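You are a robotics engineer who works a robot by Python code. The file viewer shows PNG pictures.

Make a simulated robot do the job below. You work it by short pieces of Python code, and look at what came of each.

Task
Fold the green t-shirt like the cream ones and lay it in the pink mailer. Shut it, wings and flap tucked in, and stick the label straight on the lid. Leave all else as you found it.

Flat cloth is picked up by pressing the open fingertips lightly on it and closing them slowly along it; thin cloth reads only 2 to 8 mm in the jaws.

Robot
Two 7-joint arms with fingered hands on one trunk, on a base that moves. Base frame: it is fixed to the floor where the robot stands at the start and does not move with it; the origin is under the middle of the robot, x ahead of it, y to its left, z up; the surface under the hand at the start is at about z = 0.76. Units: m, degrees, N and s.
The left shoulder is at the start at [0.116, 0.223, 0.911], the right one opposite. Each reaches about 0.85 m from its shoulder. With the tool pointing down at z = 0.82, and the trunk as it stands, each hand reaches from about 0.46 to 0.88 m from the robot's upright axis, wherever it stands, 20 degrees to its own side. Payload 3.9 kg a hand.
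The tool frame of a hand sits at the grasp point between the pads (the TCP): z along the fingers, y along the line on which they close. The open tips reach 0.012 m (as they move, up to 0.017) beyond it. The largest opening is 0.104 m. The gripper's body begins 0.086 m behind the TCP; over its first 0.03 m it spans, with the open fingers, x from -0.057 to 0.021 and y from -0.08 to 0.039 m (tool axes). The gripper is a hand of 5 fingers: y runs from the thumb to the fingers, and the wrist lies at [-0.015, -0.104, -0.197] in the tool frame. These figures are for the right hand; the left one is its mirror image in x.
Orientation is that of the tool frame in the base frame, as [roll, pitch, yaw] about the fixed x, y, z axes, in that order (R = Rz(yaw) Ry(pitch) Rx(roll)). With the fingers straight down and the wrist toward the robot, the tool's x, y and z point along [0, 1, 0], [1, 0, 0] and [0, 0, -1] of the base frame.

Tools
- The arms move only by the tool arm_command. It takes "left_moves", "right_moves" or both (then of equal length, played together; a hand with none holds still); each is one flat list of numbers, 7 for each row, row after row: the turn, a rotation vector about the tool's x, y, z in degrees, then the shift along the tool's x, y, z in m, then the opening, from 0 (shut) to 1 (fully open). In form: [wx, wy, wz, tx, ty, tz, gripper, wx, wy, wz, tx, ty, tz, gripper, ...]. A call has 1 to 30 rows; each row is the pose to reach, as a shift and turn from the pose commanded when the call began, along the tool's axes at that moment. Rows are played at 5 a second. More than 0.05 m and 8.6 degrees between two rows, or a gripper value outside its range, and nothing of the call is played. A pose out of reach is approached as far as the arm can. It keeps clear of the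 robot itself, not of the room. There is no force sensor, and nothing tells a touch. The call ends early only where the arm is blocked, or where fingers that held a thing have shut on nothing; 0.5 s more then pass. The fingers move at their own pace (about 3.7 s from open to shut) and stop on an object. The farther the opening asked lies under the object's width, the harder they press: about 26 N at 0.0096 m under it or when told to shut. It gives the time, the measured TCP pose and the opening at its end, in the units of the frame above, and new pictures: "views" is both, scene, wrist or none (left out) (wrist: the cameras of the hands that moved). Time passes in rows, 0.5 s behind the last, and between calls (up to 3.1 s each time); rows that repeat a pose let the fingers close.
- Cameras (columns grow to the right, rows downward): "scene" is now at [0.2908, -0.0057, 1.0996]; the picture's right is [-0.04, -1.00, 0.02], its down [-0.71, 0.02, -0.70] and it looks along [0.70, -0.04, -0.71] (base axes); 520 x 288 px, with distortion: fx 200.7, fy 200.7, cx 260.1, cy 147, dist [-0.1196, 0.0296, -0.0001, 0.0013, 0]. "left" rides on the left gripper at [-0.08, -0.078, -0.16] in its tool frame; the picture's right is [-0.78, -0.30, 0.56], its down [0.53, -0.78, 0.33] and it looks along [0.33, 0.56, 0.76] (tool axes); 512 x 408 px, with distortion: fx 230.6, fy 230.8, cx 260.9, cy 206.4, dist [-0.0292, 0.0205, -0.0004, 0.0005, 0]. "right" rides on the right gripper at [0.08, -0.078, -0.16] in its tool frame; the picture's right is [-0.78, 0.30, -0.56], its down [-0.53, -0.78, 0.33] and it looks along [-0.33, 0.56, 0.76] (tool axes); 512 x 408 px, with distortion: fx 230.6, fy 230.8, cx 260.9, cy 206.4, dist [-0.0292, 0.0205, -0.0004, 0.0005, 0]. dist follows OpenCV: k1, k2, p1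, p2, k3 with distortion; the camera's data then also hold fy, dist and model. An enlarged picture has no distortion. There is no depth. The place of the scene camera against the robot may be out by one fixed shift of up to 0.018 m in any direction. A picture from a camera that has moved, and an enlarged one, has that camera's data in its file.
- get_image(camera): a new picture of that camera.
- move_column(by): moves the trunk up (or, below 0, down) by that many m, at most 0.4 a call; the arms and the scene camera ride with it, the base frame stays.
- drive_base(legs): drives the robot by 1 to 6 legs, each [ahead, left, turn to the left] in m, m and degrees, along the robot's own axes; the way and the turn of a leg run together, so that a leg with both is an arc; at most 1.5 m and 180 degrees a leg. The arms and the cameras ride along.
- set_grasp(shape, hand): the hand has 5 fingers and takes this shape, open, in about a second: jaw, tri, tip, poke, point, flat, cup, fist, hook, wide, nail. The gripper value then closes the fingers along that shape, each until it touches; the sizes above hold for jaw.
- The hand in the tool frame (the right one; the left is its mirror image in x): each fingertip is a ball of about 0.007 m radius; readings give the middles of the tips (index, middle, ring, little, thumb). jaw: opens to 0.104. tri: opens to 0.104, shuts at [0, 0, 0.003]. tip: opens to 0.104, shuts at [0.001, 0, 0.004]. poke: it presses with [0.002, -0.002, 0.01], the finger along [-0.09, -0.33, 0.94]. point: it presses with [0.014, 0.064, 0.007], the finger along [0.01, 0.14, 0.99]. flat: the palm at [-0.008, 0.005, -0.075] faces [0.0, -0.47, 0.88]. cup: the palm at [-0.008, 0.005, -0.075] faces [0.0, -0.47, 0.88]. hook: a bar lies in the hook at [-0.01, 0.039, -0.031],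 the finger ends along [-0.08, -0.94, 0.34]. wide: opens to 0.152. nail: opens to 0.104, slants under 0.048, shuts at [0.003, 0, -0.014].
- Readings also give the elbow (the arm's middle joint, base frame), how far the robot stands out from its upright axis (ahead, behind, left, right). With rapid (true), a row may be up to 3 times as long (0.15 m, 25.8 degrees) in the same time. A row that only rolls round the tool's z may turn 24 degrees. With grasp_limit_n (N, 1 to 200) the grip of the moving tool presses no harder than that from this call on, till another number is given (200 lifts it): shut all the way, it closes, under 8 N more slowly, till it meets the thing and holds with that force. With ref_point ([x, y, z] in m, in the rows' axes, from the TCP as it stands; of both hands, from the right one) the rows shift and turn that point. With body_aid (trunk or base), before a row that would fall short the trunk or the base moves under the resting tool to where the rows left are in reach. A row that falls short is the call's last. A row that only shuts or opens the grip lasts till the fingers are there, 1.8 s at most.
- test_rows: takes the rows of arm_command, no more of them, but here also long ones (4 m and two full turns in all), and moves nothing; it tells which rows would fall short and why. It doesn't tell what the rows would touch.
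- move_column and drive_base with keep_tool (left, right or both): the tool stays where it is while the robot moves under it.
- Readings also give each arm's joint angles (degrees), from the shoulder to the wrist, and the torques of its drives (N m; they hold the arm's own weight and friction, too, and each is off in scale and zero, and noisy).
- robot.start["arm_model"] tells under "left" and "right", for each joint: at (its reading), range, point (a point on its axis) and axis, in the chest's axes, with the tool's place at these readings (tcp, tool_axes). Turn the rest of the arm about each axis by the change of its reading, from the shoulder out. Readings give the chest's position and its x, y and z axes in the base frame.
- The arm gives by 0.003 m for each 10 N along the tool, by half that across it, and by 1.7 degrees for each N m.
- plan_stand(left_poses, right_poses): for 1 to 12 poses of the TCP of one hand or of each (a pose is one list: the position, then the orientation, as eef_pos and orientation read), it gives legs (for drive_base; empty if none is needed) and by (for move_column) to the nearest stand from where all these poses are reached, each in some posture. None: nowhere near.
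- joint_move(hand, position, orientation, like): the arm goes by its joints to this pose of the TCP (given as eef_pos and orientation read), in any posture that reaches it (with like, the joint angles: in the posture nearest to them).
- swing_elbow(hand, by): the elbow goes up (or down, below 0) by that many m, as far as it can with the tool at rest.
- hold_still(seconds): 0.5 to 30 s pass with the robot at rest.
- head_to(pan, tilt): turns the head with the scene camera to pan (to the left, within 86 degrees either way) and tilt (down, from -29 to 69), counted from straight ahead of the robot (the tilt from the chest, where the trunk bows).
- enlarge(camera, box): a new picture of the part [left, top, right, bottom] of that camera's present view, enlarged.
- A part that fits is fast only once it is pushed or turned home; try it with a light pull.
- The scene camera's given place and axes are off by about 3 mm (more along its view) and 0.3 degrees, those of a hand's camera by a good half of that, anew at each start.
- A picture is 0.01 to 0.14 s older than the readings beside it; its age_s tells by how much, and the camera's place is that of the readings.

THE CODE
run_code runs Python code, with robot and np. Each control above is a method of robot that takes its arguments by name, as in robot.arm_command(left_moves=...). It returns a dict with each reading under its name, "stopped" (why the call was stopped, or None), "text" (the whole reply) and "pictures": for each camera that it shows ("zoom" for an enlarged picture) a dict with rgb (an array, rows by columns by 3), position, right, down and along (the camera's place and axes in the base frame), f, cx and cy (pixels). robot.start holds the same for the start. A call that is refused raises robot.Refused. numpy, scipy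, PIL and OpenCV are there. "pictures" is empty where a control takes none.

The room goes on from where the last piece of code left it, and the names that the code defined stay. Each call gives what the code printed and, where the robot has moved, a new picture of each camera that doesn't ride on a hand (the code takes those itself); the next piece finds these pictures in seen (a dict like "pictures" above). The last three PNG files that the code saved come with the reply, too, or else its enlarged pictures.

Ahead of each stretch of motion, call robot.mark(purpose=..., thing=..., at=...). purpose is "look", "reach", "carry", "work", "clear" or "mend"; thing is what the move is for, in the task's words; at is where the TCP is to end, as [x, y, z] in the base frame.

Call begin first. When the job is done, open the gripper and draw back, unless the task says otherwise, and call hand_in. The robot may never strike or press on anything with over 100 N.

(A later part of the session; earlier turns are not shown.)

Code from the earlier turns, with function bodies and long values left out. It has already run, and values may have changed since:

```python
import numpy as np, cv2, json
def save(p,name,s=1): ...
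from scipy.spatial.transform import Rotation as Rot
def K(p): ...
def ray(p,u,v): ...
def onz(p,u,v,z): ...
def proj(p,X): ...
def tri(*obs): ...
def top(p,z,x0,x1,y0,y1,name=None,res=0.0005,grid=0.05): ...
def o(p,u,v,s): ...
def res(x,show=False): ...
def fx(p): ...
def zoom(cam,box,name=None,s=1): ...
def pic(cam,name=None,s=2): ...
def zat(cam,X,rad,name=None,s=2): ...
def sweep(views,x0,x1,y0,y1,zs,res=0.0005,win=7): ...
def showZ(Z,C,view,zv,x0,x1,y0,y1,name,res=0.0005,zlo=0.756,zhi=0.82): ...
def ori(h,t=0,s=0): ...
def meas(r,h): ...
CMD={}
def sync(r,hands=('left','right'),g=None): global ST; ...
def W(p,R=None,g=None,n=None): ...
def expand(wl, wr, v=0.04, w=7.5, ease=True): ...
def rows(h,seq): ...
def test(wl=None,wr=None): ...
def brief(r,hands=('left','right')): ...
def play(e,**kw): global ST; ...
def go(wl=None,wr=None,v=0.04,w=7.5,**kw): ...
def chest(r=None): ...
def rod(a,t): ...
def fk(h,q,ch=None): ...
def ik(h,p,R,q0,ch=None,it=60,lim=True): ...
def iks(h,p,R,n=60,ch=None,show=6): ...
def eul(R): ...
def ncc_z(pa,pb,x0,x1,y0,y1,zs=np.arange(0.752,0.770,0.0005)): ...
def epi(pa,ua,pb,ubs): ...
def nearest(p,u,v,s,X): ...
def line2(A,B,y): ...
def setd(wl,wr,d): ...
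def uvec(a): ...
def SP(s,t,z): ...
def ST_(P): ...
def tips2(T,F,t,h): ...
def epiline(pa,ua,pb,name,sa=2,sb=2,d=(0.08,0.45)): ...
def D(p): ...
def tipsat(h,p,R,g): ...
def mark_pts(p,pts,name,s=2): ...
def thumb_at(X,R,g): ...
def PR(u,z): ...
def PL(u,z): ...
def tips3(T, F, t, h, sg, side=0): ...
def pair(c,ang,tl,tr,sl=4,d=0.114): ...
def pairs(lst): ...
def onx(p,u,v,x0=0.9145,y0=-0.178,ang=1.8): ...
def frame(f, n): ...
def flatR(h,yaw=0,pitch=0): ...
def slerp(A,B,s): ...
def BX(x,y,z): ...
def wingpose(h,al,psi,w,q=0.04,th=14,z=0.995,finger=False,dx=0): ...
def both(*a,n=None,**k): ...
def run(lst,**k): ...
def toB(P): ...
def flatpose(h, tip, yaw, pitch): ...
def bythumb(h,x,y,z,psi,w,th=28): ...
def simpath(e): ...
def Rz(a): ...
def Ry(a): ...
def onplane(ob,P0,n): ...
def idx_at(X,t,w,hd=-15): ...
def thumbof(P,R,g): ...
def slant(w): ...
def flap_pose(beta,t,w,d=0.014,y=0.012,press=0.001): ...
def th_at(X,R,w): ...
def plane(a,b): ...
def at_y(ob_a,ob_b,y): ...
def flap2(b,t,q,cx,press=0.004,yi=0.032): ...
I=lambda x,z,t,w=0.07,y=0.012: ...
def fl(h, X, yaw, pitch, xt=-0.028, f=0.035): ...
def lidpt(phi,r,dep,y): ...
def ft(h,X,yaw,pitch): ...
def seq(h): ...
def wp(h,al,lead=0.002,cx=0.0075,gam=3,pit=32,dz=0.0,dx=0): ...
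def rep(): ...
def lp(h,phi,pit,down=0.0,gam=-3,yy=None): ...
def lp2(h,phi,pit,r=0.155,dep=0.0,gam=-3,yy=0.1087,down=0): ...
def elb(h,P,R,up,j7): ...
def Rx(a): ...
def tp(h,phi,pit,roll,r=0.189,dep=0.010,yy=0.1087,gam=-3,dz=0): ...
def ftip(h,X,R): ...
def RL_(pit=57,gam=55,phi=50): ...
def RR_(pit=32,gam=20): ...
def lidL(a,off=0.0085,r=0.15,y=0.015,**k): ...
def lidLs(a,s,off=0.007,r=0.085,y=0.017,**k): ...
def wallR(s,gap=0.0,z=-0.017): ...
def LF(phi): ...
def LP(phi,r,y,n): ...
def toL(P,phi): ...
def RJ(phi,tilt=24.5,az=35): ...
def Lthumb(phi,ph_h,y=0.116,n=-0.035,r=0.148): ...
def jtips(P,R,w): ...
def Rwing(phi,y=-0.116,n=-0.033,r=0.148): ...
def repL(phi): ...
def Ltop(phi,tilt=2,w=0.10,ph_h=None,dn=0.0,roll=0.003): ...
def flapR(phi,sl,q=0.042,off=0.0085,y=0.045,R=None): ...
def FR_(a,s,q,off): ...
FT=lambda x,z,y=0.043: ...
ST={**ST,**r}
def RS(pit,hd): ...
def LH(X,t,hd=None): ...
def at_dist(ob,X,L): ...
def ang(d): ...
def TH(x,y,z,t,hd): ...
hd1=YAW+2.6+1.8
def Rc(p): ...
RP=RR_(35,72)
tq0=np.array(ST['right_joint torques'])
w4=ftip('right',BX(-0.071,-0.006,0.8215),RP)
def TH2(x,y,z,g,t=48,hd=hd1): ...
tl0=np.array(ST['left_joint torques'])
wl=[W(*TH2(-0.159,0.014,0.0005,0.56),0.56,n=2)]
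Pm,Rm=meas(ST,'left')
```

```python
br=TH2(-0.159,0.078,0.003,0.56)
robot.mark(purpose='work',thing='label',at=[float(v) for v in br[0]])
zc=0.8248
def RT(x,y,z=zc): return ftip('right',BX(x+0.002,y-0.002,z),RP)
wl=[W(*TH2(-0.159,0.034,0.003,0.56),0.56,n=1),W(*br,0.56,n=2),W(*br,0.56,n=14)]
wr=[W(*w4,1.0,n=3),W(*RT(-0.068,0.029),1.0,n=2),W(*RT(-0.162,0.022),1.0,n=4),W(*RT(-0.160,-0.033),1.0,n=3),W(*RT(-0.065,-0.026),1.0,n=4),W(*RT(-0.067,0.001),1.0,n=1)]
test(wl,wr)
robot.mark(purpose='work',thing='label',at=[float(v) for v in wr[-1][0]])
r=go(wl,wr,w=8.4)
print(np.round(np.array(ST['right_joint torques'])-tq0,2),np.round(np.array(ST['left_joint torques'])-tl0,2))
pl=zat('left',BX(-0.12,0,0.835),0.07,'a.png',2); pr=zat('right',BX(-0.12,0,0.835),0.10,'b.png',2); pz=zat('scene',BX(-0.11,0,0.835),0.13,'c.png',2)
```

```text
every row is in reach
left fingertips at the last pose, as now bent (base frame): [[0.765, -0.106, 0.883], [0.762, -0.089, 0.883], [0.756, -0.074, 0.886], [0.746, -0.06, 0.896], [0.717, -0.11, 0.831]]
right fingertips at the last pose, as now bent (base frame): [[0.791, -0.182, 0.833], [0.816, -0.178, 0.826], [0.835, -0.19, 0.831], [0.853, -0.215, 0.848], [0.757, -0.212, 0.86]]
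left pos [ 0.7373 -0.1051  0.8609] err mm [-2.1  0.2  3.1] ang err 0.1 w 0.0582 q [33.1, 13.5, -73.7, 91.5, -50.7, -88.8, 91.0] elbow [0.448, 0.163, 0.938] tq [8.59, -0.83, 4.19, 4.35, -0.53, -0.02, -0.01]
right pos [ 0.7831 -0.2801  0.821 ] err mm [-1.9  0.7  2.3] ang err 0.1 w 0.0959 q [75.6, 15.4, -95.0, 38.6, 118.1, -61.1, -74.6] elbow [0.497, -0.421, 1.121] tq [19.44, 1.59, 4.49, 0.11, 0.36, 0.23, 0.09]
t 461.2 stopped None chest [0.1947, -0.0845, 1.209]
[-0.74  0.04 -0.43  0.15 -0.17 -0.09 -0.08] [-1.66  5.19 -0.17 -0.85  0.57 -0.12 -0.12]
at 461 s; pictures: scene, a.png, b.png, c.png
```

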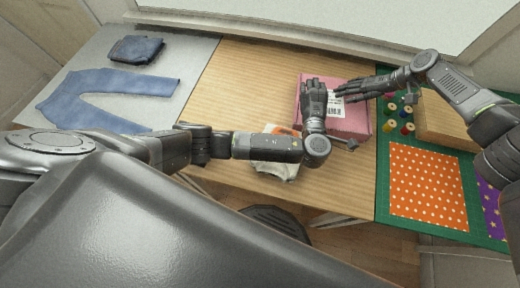

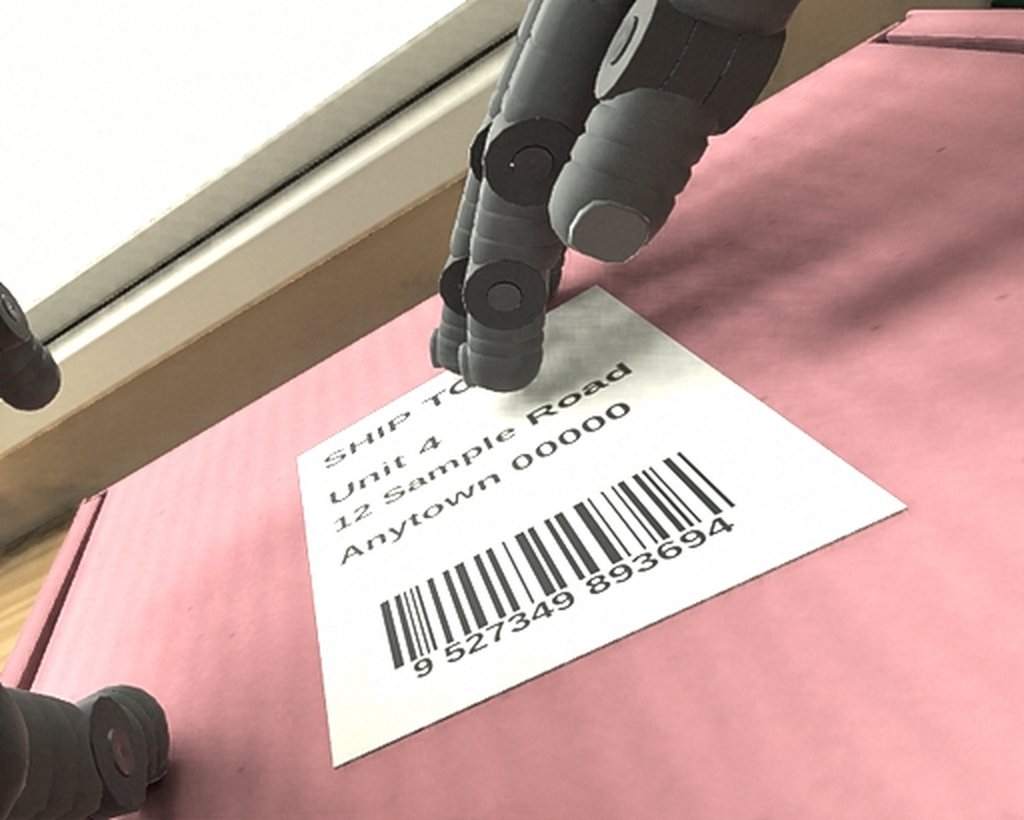

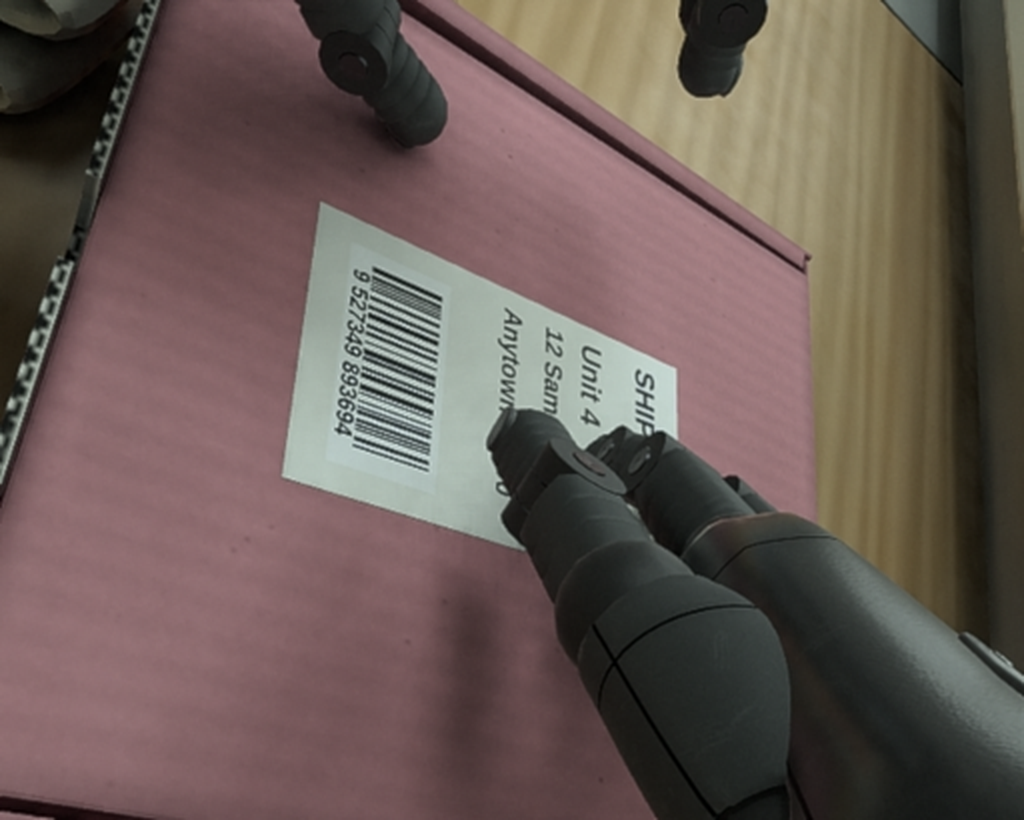

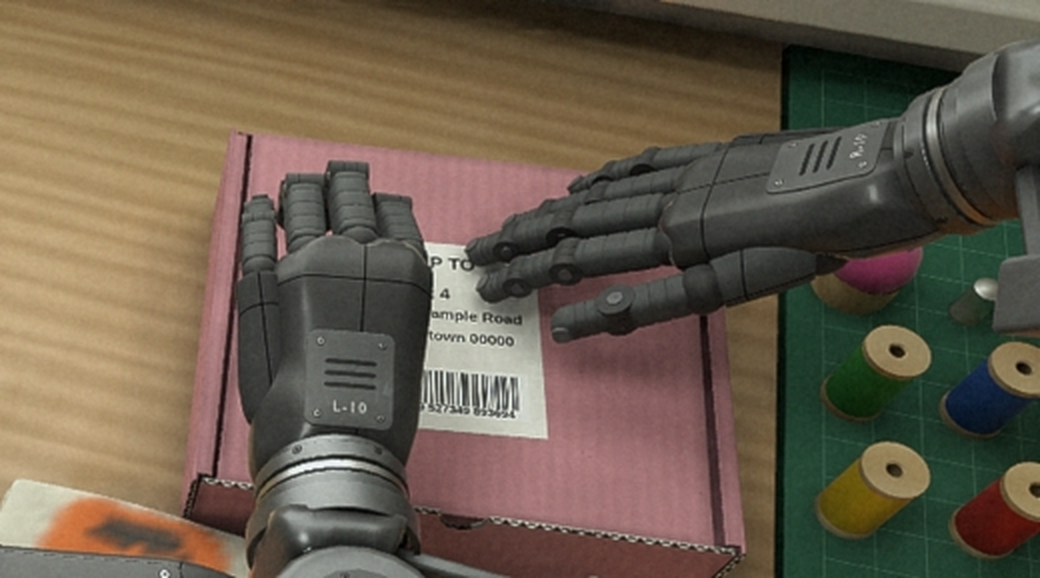

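```python
from PIL import Image, ImageDraw
cs={n:onz(*o(pz,*uv,2),0.828) for n,uv in dict(BL=(232,129),FL=(195,475),FR=(745,557)).items()}
cs['BR']=cs['BL']+cs['FR']-cs['FL']
for n,X in cs.items(): print(n,np.round(X,4))
ctr=(cs['BL']+cs['FR'])/2; print('centre',ctr,'yaw',ang(cs['BL']-cs['FL']),ang(cs['FL']-cs['FR'])-90)
p0=dict(robot.start['pictures']['scene'])
if not p0.get('fixed'): fx(p0)
print(p0['position'])
im=Image.fromarray(p0['rgb']).resize((520*3,288*3),Image.BICUBIC); d=ImageDraw.Draw(im)
for z,col in ((0.828,'blue'),(0.762,'cyan')):
    q=[tuple((proj(p0,[*cs[n][:2],z])[0]+.5)*3) for n in ('BL','BR','FR','FL','BL')]; d.line(q,fill=col,width=1)
im.save('a.png')
```

```text
BL [ 0.8612 -0.0342  0.828 ]
FL [ 0.6421 -0.0628  0.828 ]
FR [ 0.6699 -0.3123  0.828 ]
BR [ 0.8889 -0.2837  0.828 ]
centre [ 0.7655 -0.1732  0.828 ] yaw 7.439388036950581 6.348618956353263
[ 0.3031 -0.0021  1.0906]
at 461 s; pictures: a.png
```

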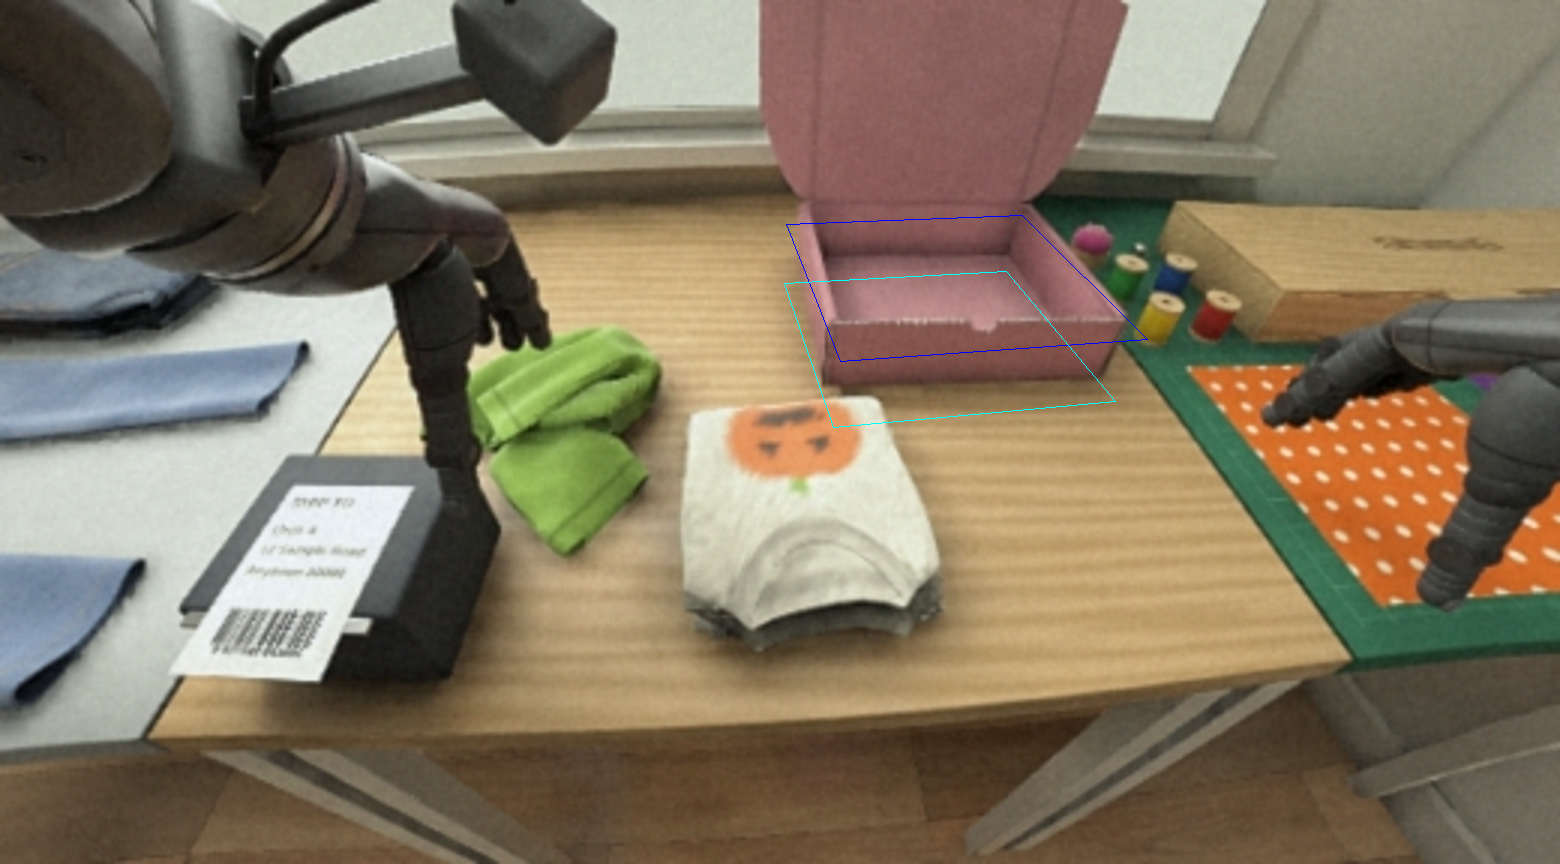

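```python
c0={n:onz(*o(p0,*uv,3),0.828) for n,uv in dict(BL=(797,203),BR=(1036,203),FL=(820,323),FR=(1128,320)).items()}
for n in c0: print(n,np.round(c0[n],4),np.round(cs[n]-c0[n],4))
ctr0=sum(c0.values())/4; print(ctr0,ctr-ctr0,np.linalg.norm(ctr-ctr0),ang(c0['FL']-c0['FR'])-90,ang(c0['BL']-c0['FL']))
print('bottom front',onz(*o(p0,824,386,3),0.761),onz(*o(p0,1099,378,3),0.761))
```

```text
BL [ 0.9112 -0.0482  0.828 ] [-0.05    0.0141  0.    ]
BR [ 0.9223 -0.3113  0.828 ] [-0.0334  0.0276  0.    ]
FL [ 0.6896 -0.0524  0.828 ] [-0.0475 -0.0104  0.    ]
FR [ 0.6957 -0.3084  0.828 ] [-0.0258 -0.0039  0.    ]
[ 0.8047 -0.1801  0.828 ] [-0.0392  0.0069  0.    ] 0.03979164530931851 1.3657966575827913 1.0774878848939307
bottom front [ 0.6941 -0.0603  0.761 ] [ 0.702  -0.3119  0.761 ]
at 461 s; pictures: none, as the robot has not moved
```

```python
c_=np.array([ctr[0],ctr[1],0.0])
def mv(PR,f=1.0,dz=0):
    P,R=PR; Q=Rot.from_euler('z',-4*f,degrees=True).as_matrix()
    return c_+Q@(P-c_)+np.array([0.035*f,-0.005*f,dz]),Q@R
rm=RT(-0.125,0.005,0.8232); lb=TH2(-0.159,0.078,0.0025,0.56)
wl=[W(*lb,0.56,n=3)]; wr=[W(*rm,1.0,n=3)]
robot.mark(purpose='work',thing='label',at=[float(v) for v in rm[0]])
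r=go(wl,wr,w=8.4)
wl=[W(*mv(lb),0.56,n=4),W(*mv(lb,1,0.012),0.56,n=1),W(*mv(lb,1,0.04),0.62,n=1)]; wr=[W(*mv(rm),1.0,n=4),W(*mv(rm,1,0.012),1.0,n=1),W(*mv(rm,1,0.04),1.0,n=1)]
test(wl,wr)
robot.mark(purpose='mend',thing='pink mailer',at=[float(v) for v in wr[-1][0]])
r=go(wl,wr,w=8.4)
pl=pic('left','a.png',2); pr=pic('right','b.png',2); pz=zat('scene',BX(-0.10,0,0.835),0.16,'c.png',2)
```

```text
left pos [ 0.7372 -0.1053  0.8608] err mm [-2.2 -0.   3.5] ang err 0.1 w 0.0582 q [33.2, 13.5, -73.6, 91.5, -50.7, -88.7, 90.9] elbow [0.448, 0.163, 0.938] tq [8.66, -1.39, 4.33, 4.31, -0.45, -0.16, -0.09]
right pos [ 0.7254 -0.2826  0.8203] err mm [-1.5  0.6  3.2] ang err 0.9 w 0.0959 q [77.5, 28.7, -100.4, 65.1, 114.7, -51.5, -62.5] elbow [0.466, -0.49, 1.135] tq [15.56, 0.97, 4.76, 0.19, 0.12, -0.33, 0.0]
t 462.3 stopped None chest [0.1942, -0.0847, 1.2084]
every row is in reach
left fingertips at the last pose, as now bent (base frame): [[0.805, -0.111, 0.922], [0.803, -0.095, 0.922], [0.798, -0.079, 0.925], [0.789, -0.064, 0.935], [0.755, -0.111, 0.869]]
right fingertips at the last pose, as now bent (base frame): [[0.768, -0.188, 0.871], [0.792, -0.185, 0.865], [0.81, -0.198, 0.869], [0.827, -0.224, 0.886], [0.731, -0.215, 0.898]]
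left pos [ 0.7764 -0.1091  0.8984] err mm [-2.8 -0.5  1.1] ang err 0.3 w 0.066 q [38.2, 15.5, -71.0, 93.2, -45.1, -83.0, 87.3] elbow [0.472, 0.171, 0.957] tq [11.15, -2.04, 5.28, 5.23, -1.14, 0.07, 0.08]
right pos [ 0.7524 -0.2857  0.8584] err mm [-1.9 -0.5  1.3] ang err 0.1 w 0.0959 q [81.4, 26.6, -99.8, 61.2, 115.6, -55.0, -59.0] elbow [0.476, -0.48, 1.155] tq [18.71, 1.34, 6.41, 0.23, 0.54, 0.41, 0.05]
t 464.9 stopped None chest [0.1955, -0.0847, 1.2086]
at 465 s; pictures: scene, a.png, b.png, c.png
```

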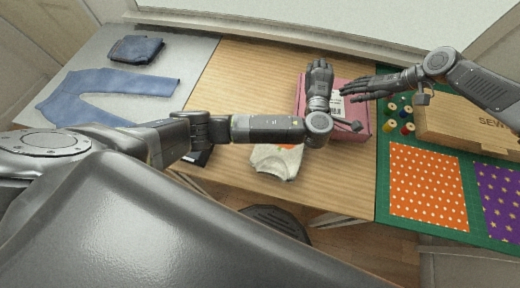

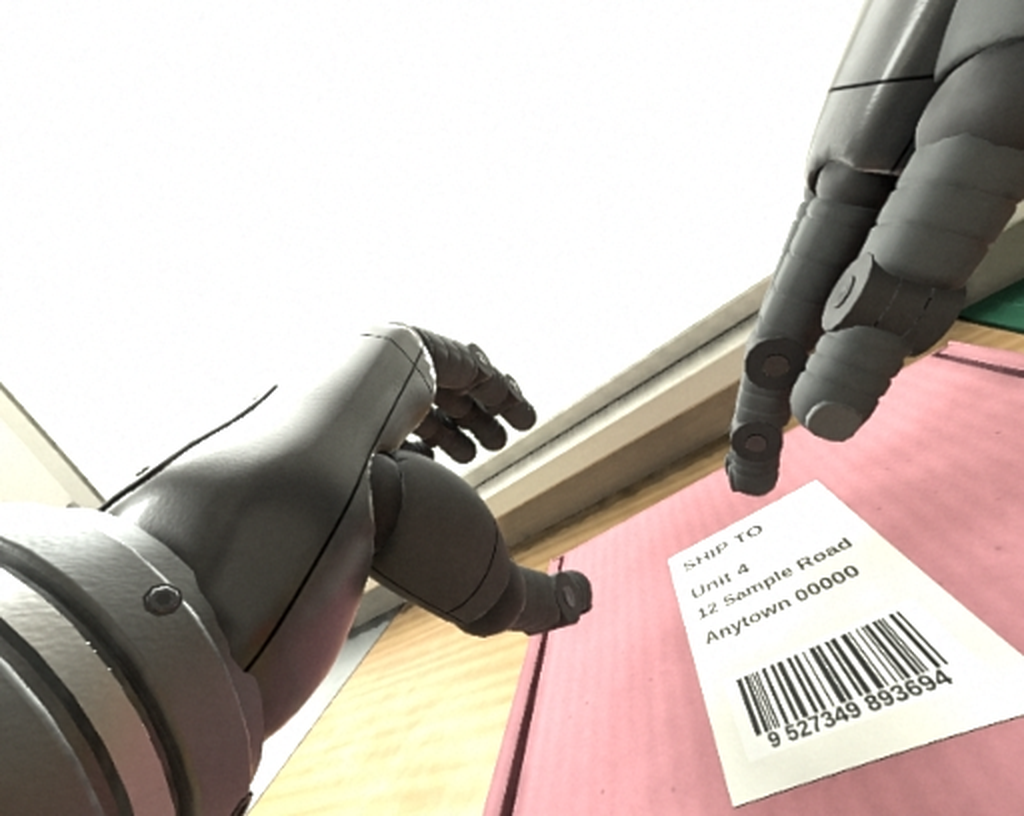

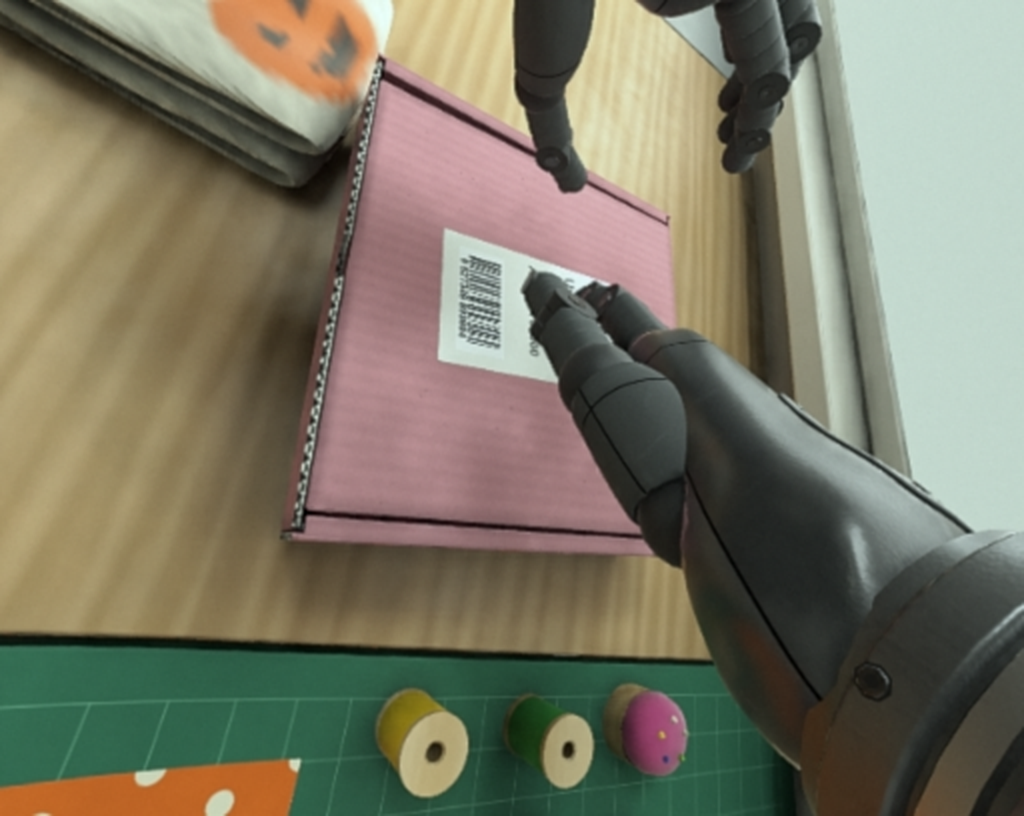

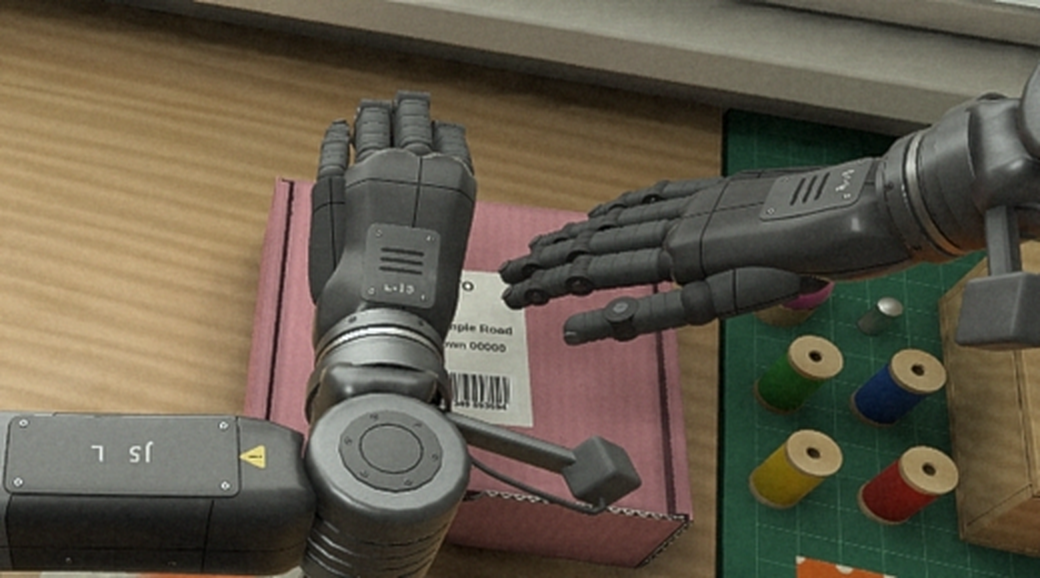

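```python
BLn=onz(*o(pz,275,177,2),0.828); FRn=onz(*o(pz,692,521,2),0.828); cn=(BLn+FRn)/2
print(BLn,FRn,cn,cn-ctr,cn-ctr0,np.linalg.norm(cn-ctr0))
a=onz(*o(pr,382,58,2),0.828); b=onz(*o(pr,284,538,2),0.828); c=onz(*o(pr,669,217,2),0.828); print(a,b,c,ang(a-b)-90,ang(c-a))
print('stack corner',onz(*o(pr,312,152,2),0.797),onz(*o(pr,292,187,2),0.765))
pzz=zat('right',[0.64,-0.09,0.80],0.07,'a.png',2)
```

```text
[ 0.8609 -0.0325  0.828 ] [ 0.6715 -0.3119  0.828 ] [ 0.7662 -0.1722  0.828 ] [0.0006 0.001  0.    ] [-0.0386  0.0079  0.    ] 0.039349806053657344
[ 0.648  -0.0648  0.828 ] [ 0.6737 -0.315   0.828 ] [ 0.8683 -0.0382  0.828 ] 5.863602950925397 6.892692820829364
stack corner [ 0.6311 -0.1178  0.797 ] [ 0.6247 -0.12    0.765 ]
at 465 s; pictures: a.png
```

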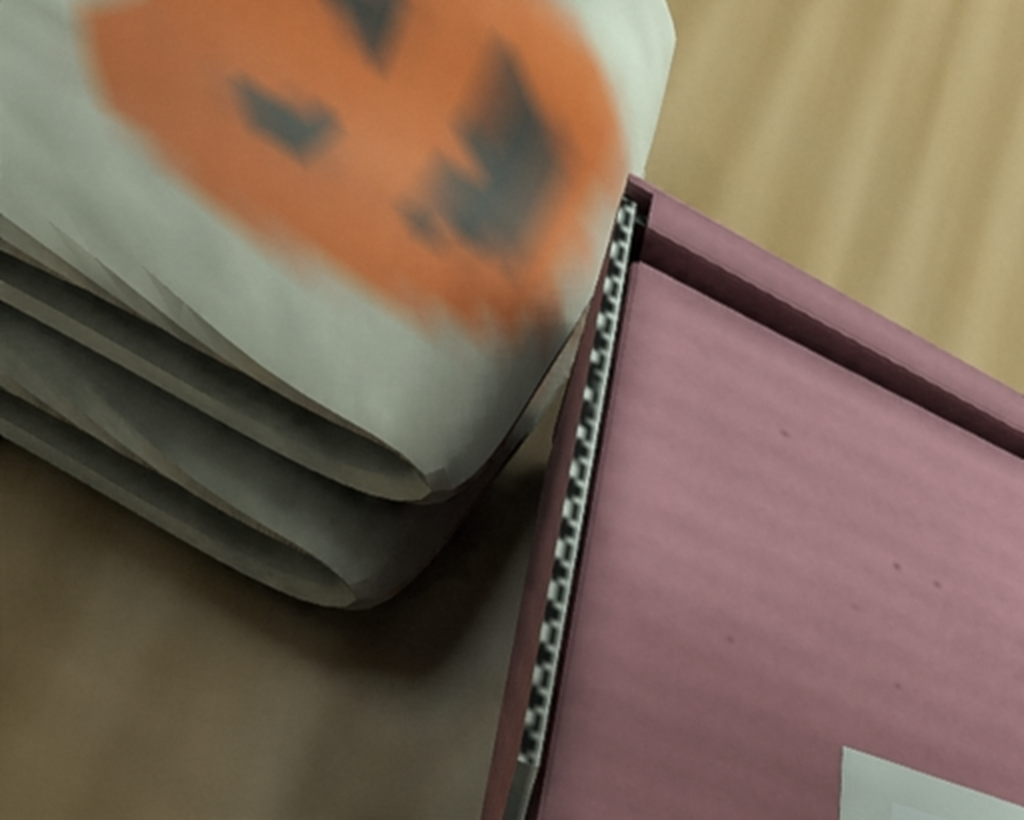

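```python
print('spool start/now',onz(*o(p0,1166,304,3),0.80),onz(*o(pz,813,452,2),0.80))
wl=[W([0.74,-0.04,0.955],ori(4,48,0),0.78,n=3),W([0.66,0.13,1.01],ori(-2,48,0),1.0,n=5)]
Pe,Re=ftip('right',[0.66,-0.33,0.97],RR_(28,35))
wr=[W(CMD['right'][0]+[-0.03,-0.03,0.05],RR_(33,56),1.0,n=3),W(Pe,Re,1.0,n=5)]
test(wl,wr)
robot.mark(purpose='clear',thing='pink mailer',at=[float(v) for v in Pe])
r=go(wl,wr,w=8.4)
pz=zat('scene',[0.766,-0.172,0.826],0.14,'a.png',2); pf=pic('scene','b.png',3); pr=zat('right',[0.766,-0.172,0.81],0.17,'c.png',2)
```

```text
spool start/now [ 0.766  -0.3953  0.8   ] [ 0.761  -0.3928  0.8   ]
left hand would fall short: row 8 (row 8: joint 4 at its end (1 is at the shoulder); short by 0.017 m and 0.0 degrees; the last pose is in reach with the trunk moved by 0.05 m; with body_aid the robot looks for a place from which the rows are in reach)
left fingertips at the last pose, as now bent (base frame): [[0.687, 0.123, 1.038], [0.687, 0.14, 1.037], [0.685, 0.156, 1.041], [0.678, 0.171, 1.05], [0.633, 0.131, 0.979]]
right fingertips at the last pose, as now bent (base frame): [[0.635, -0.32, 0.977], [0.658, -0.331, 0.971], [0.665, -0.352, 0.975], [0.663, -0.384, 0.989], [0.587, -0.325, 0.999]]
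left pos [0.6644 0.1159 1.0062] err mm [  4.4 -14.1  -3.8] ang err 0.5 w 0.0964 q [27.8, 72.1, -63.5, 143.9, -34.5, -75.8, 95.1] elbow [0.369, 0.426, 1.106] tq [5.17, 7.47, 5.63, 4.05, -1.2, 0.0, 0.12]
right pos [ 0.5705 -0.3929  0.9512] err mm [-2.5 -0.6  0.4] ang err 0.1 w 0.0959 q [100.5, 75.7, -112.4, 120.7, 89.3, -40.5, -6.8] elbow [0.254, -0.634, 1.216] tq [9.85, -1.66, 6.85, 0.17, 0.0, 0.95, 0.12]
t 467.7 stopped None chest [0.1935, -0.0839, 1.2079]
at 469 s; pictures: scene, a.png, b.png, c.png
```

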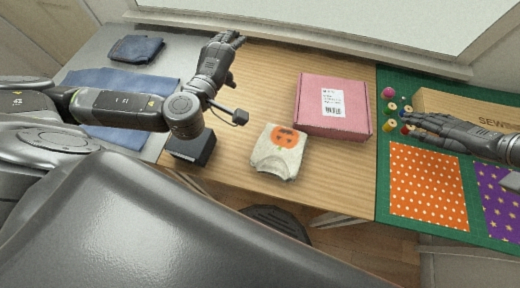

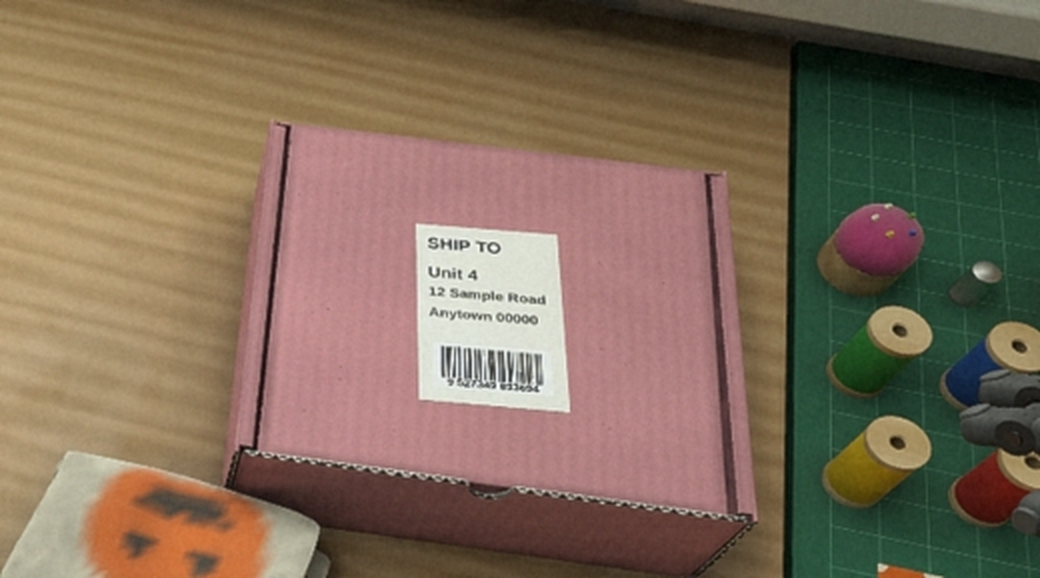

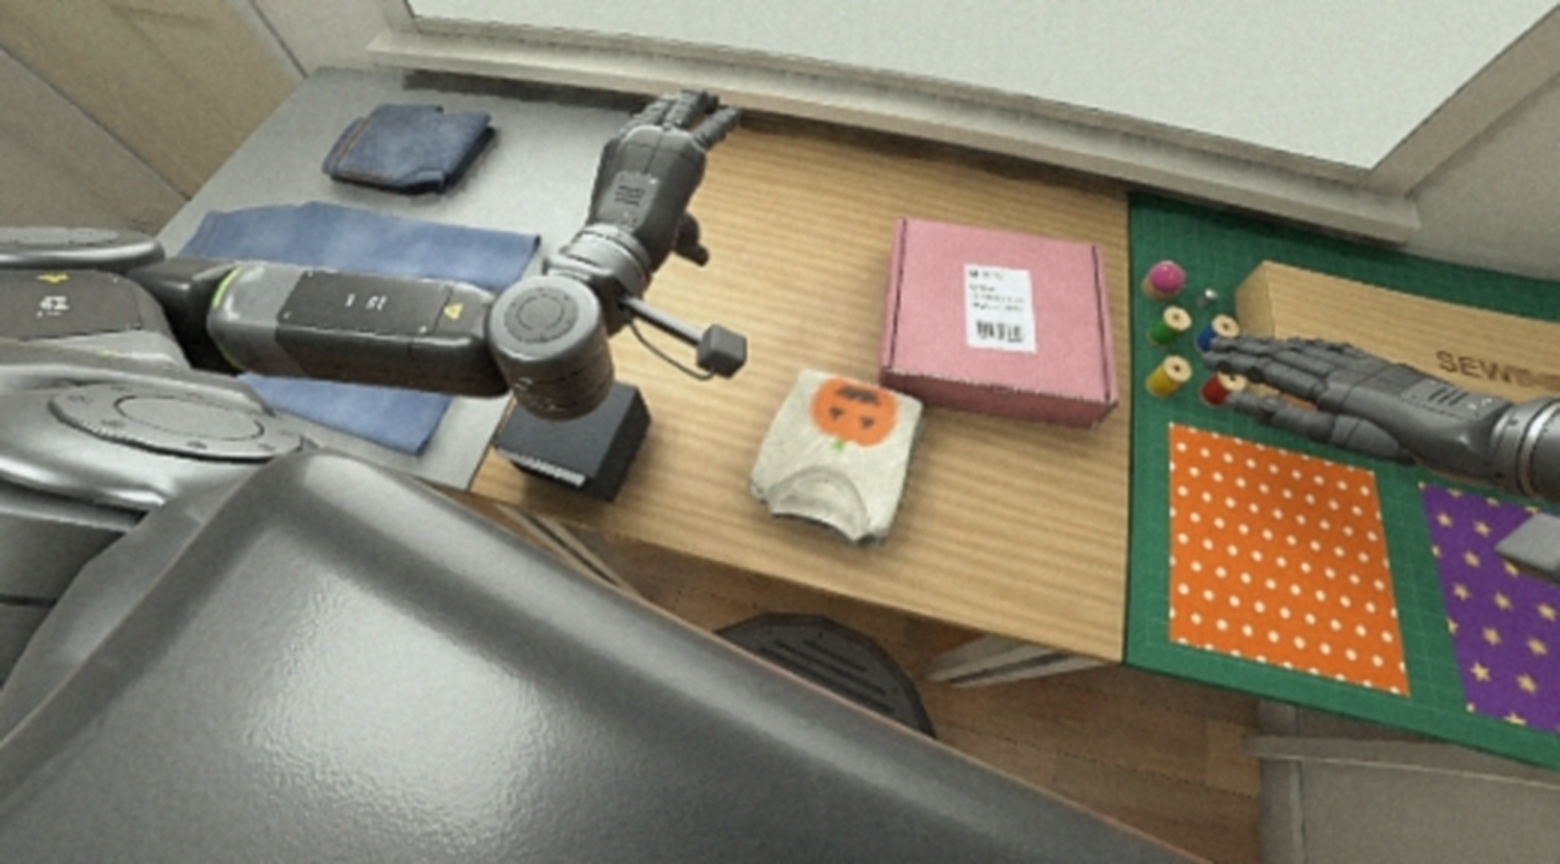

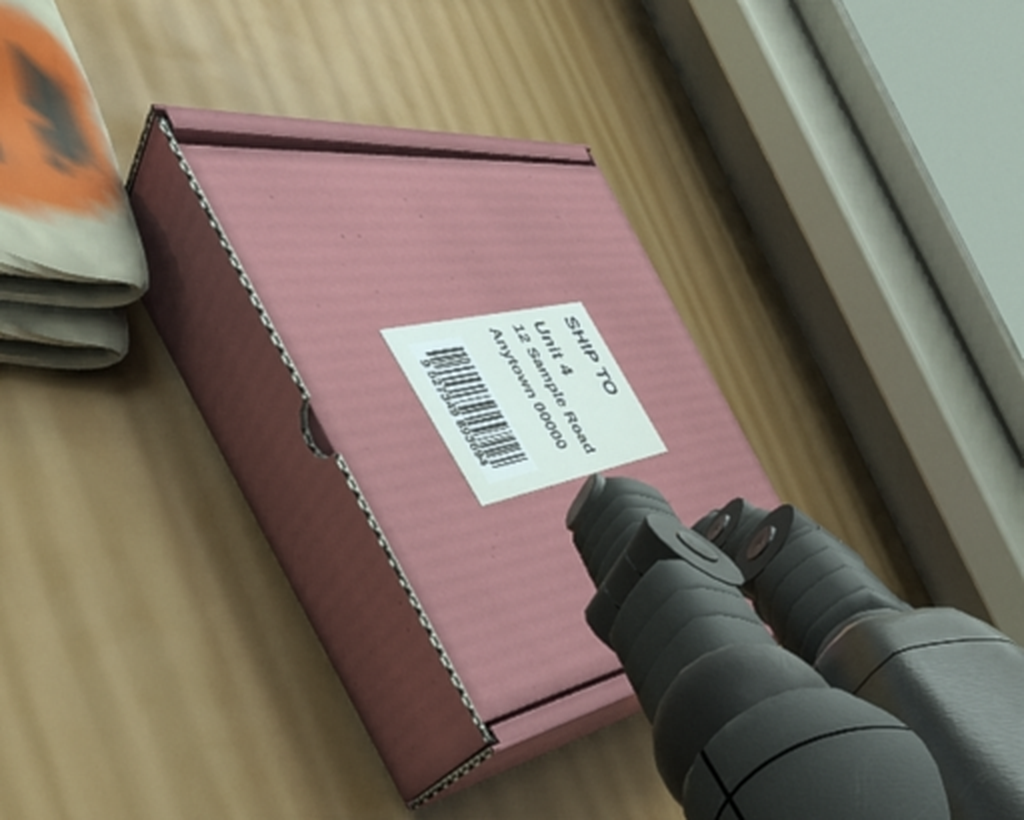

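```python
z=0.8245
L_={n:onz(*o(pz,*uv,2),z) for n,uv in dict(FL=(415,223),FR=(556,235),NR=(570,412),NL=(420,399)).items()}
ly=np.mean([ang(L_['FL']-L_['NL']),ang(L_['FR']-L_['NR']),ang(L_['FL']-L_['FR'])-90,ang(L_['NL']-L_['NR'])-90])
B_={n:onz(*o(pz,*uv,2),0.828) for n,uv in dict(BL=(272,120),BR=(726,172),FR=(756,521),FL=(238,447)).items()}
by=np.mean([ang(B_['BL']-B_['FL']),ang(B_['BR']-B_['FR']),ang(B_['BL']-B_['BR'])-90,ang(B_['FL']-B_['FR'])-90])
print('label-lid deg',ly-by,'label offset',sum(L_.values())/4-sum(B_.values())/4,'box moved',sum(B_.values())/4-ctr0)
for a,b in (((692,412),(803,369)),((877,398),(923,402)),((798,487),(840,444))):
    print('stack start/now',np.round(onz(*o(p0,*a,3),0.797),3),np.round(onz(*o(pf,*b,3),0.797),3))
```

```text
label-lid deg 3.0172931303355366 label offset [-0.0049  0.0006 -0.0035] box moved [-0.0372  0.0067  0.    ]
stack start/now [0.625 0.044 0.797] [0.636 0.023 0.797]
stack start/now [ 0.637 -0.092  0.797] [ 0.632 -0.114  0.797]
stack start/now [ 0.552 -0.028  0.797] [ 0.558 -0.039  0.797]
at 469 s; pictures: none, as the robot has not moved
```

Request:
hand_in()

```text
Handed in.
```

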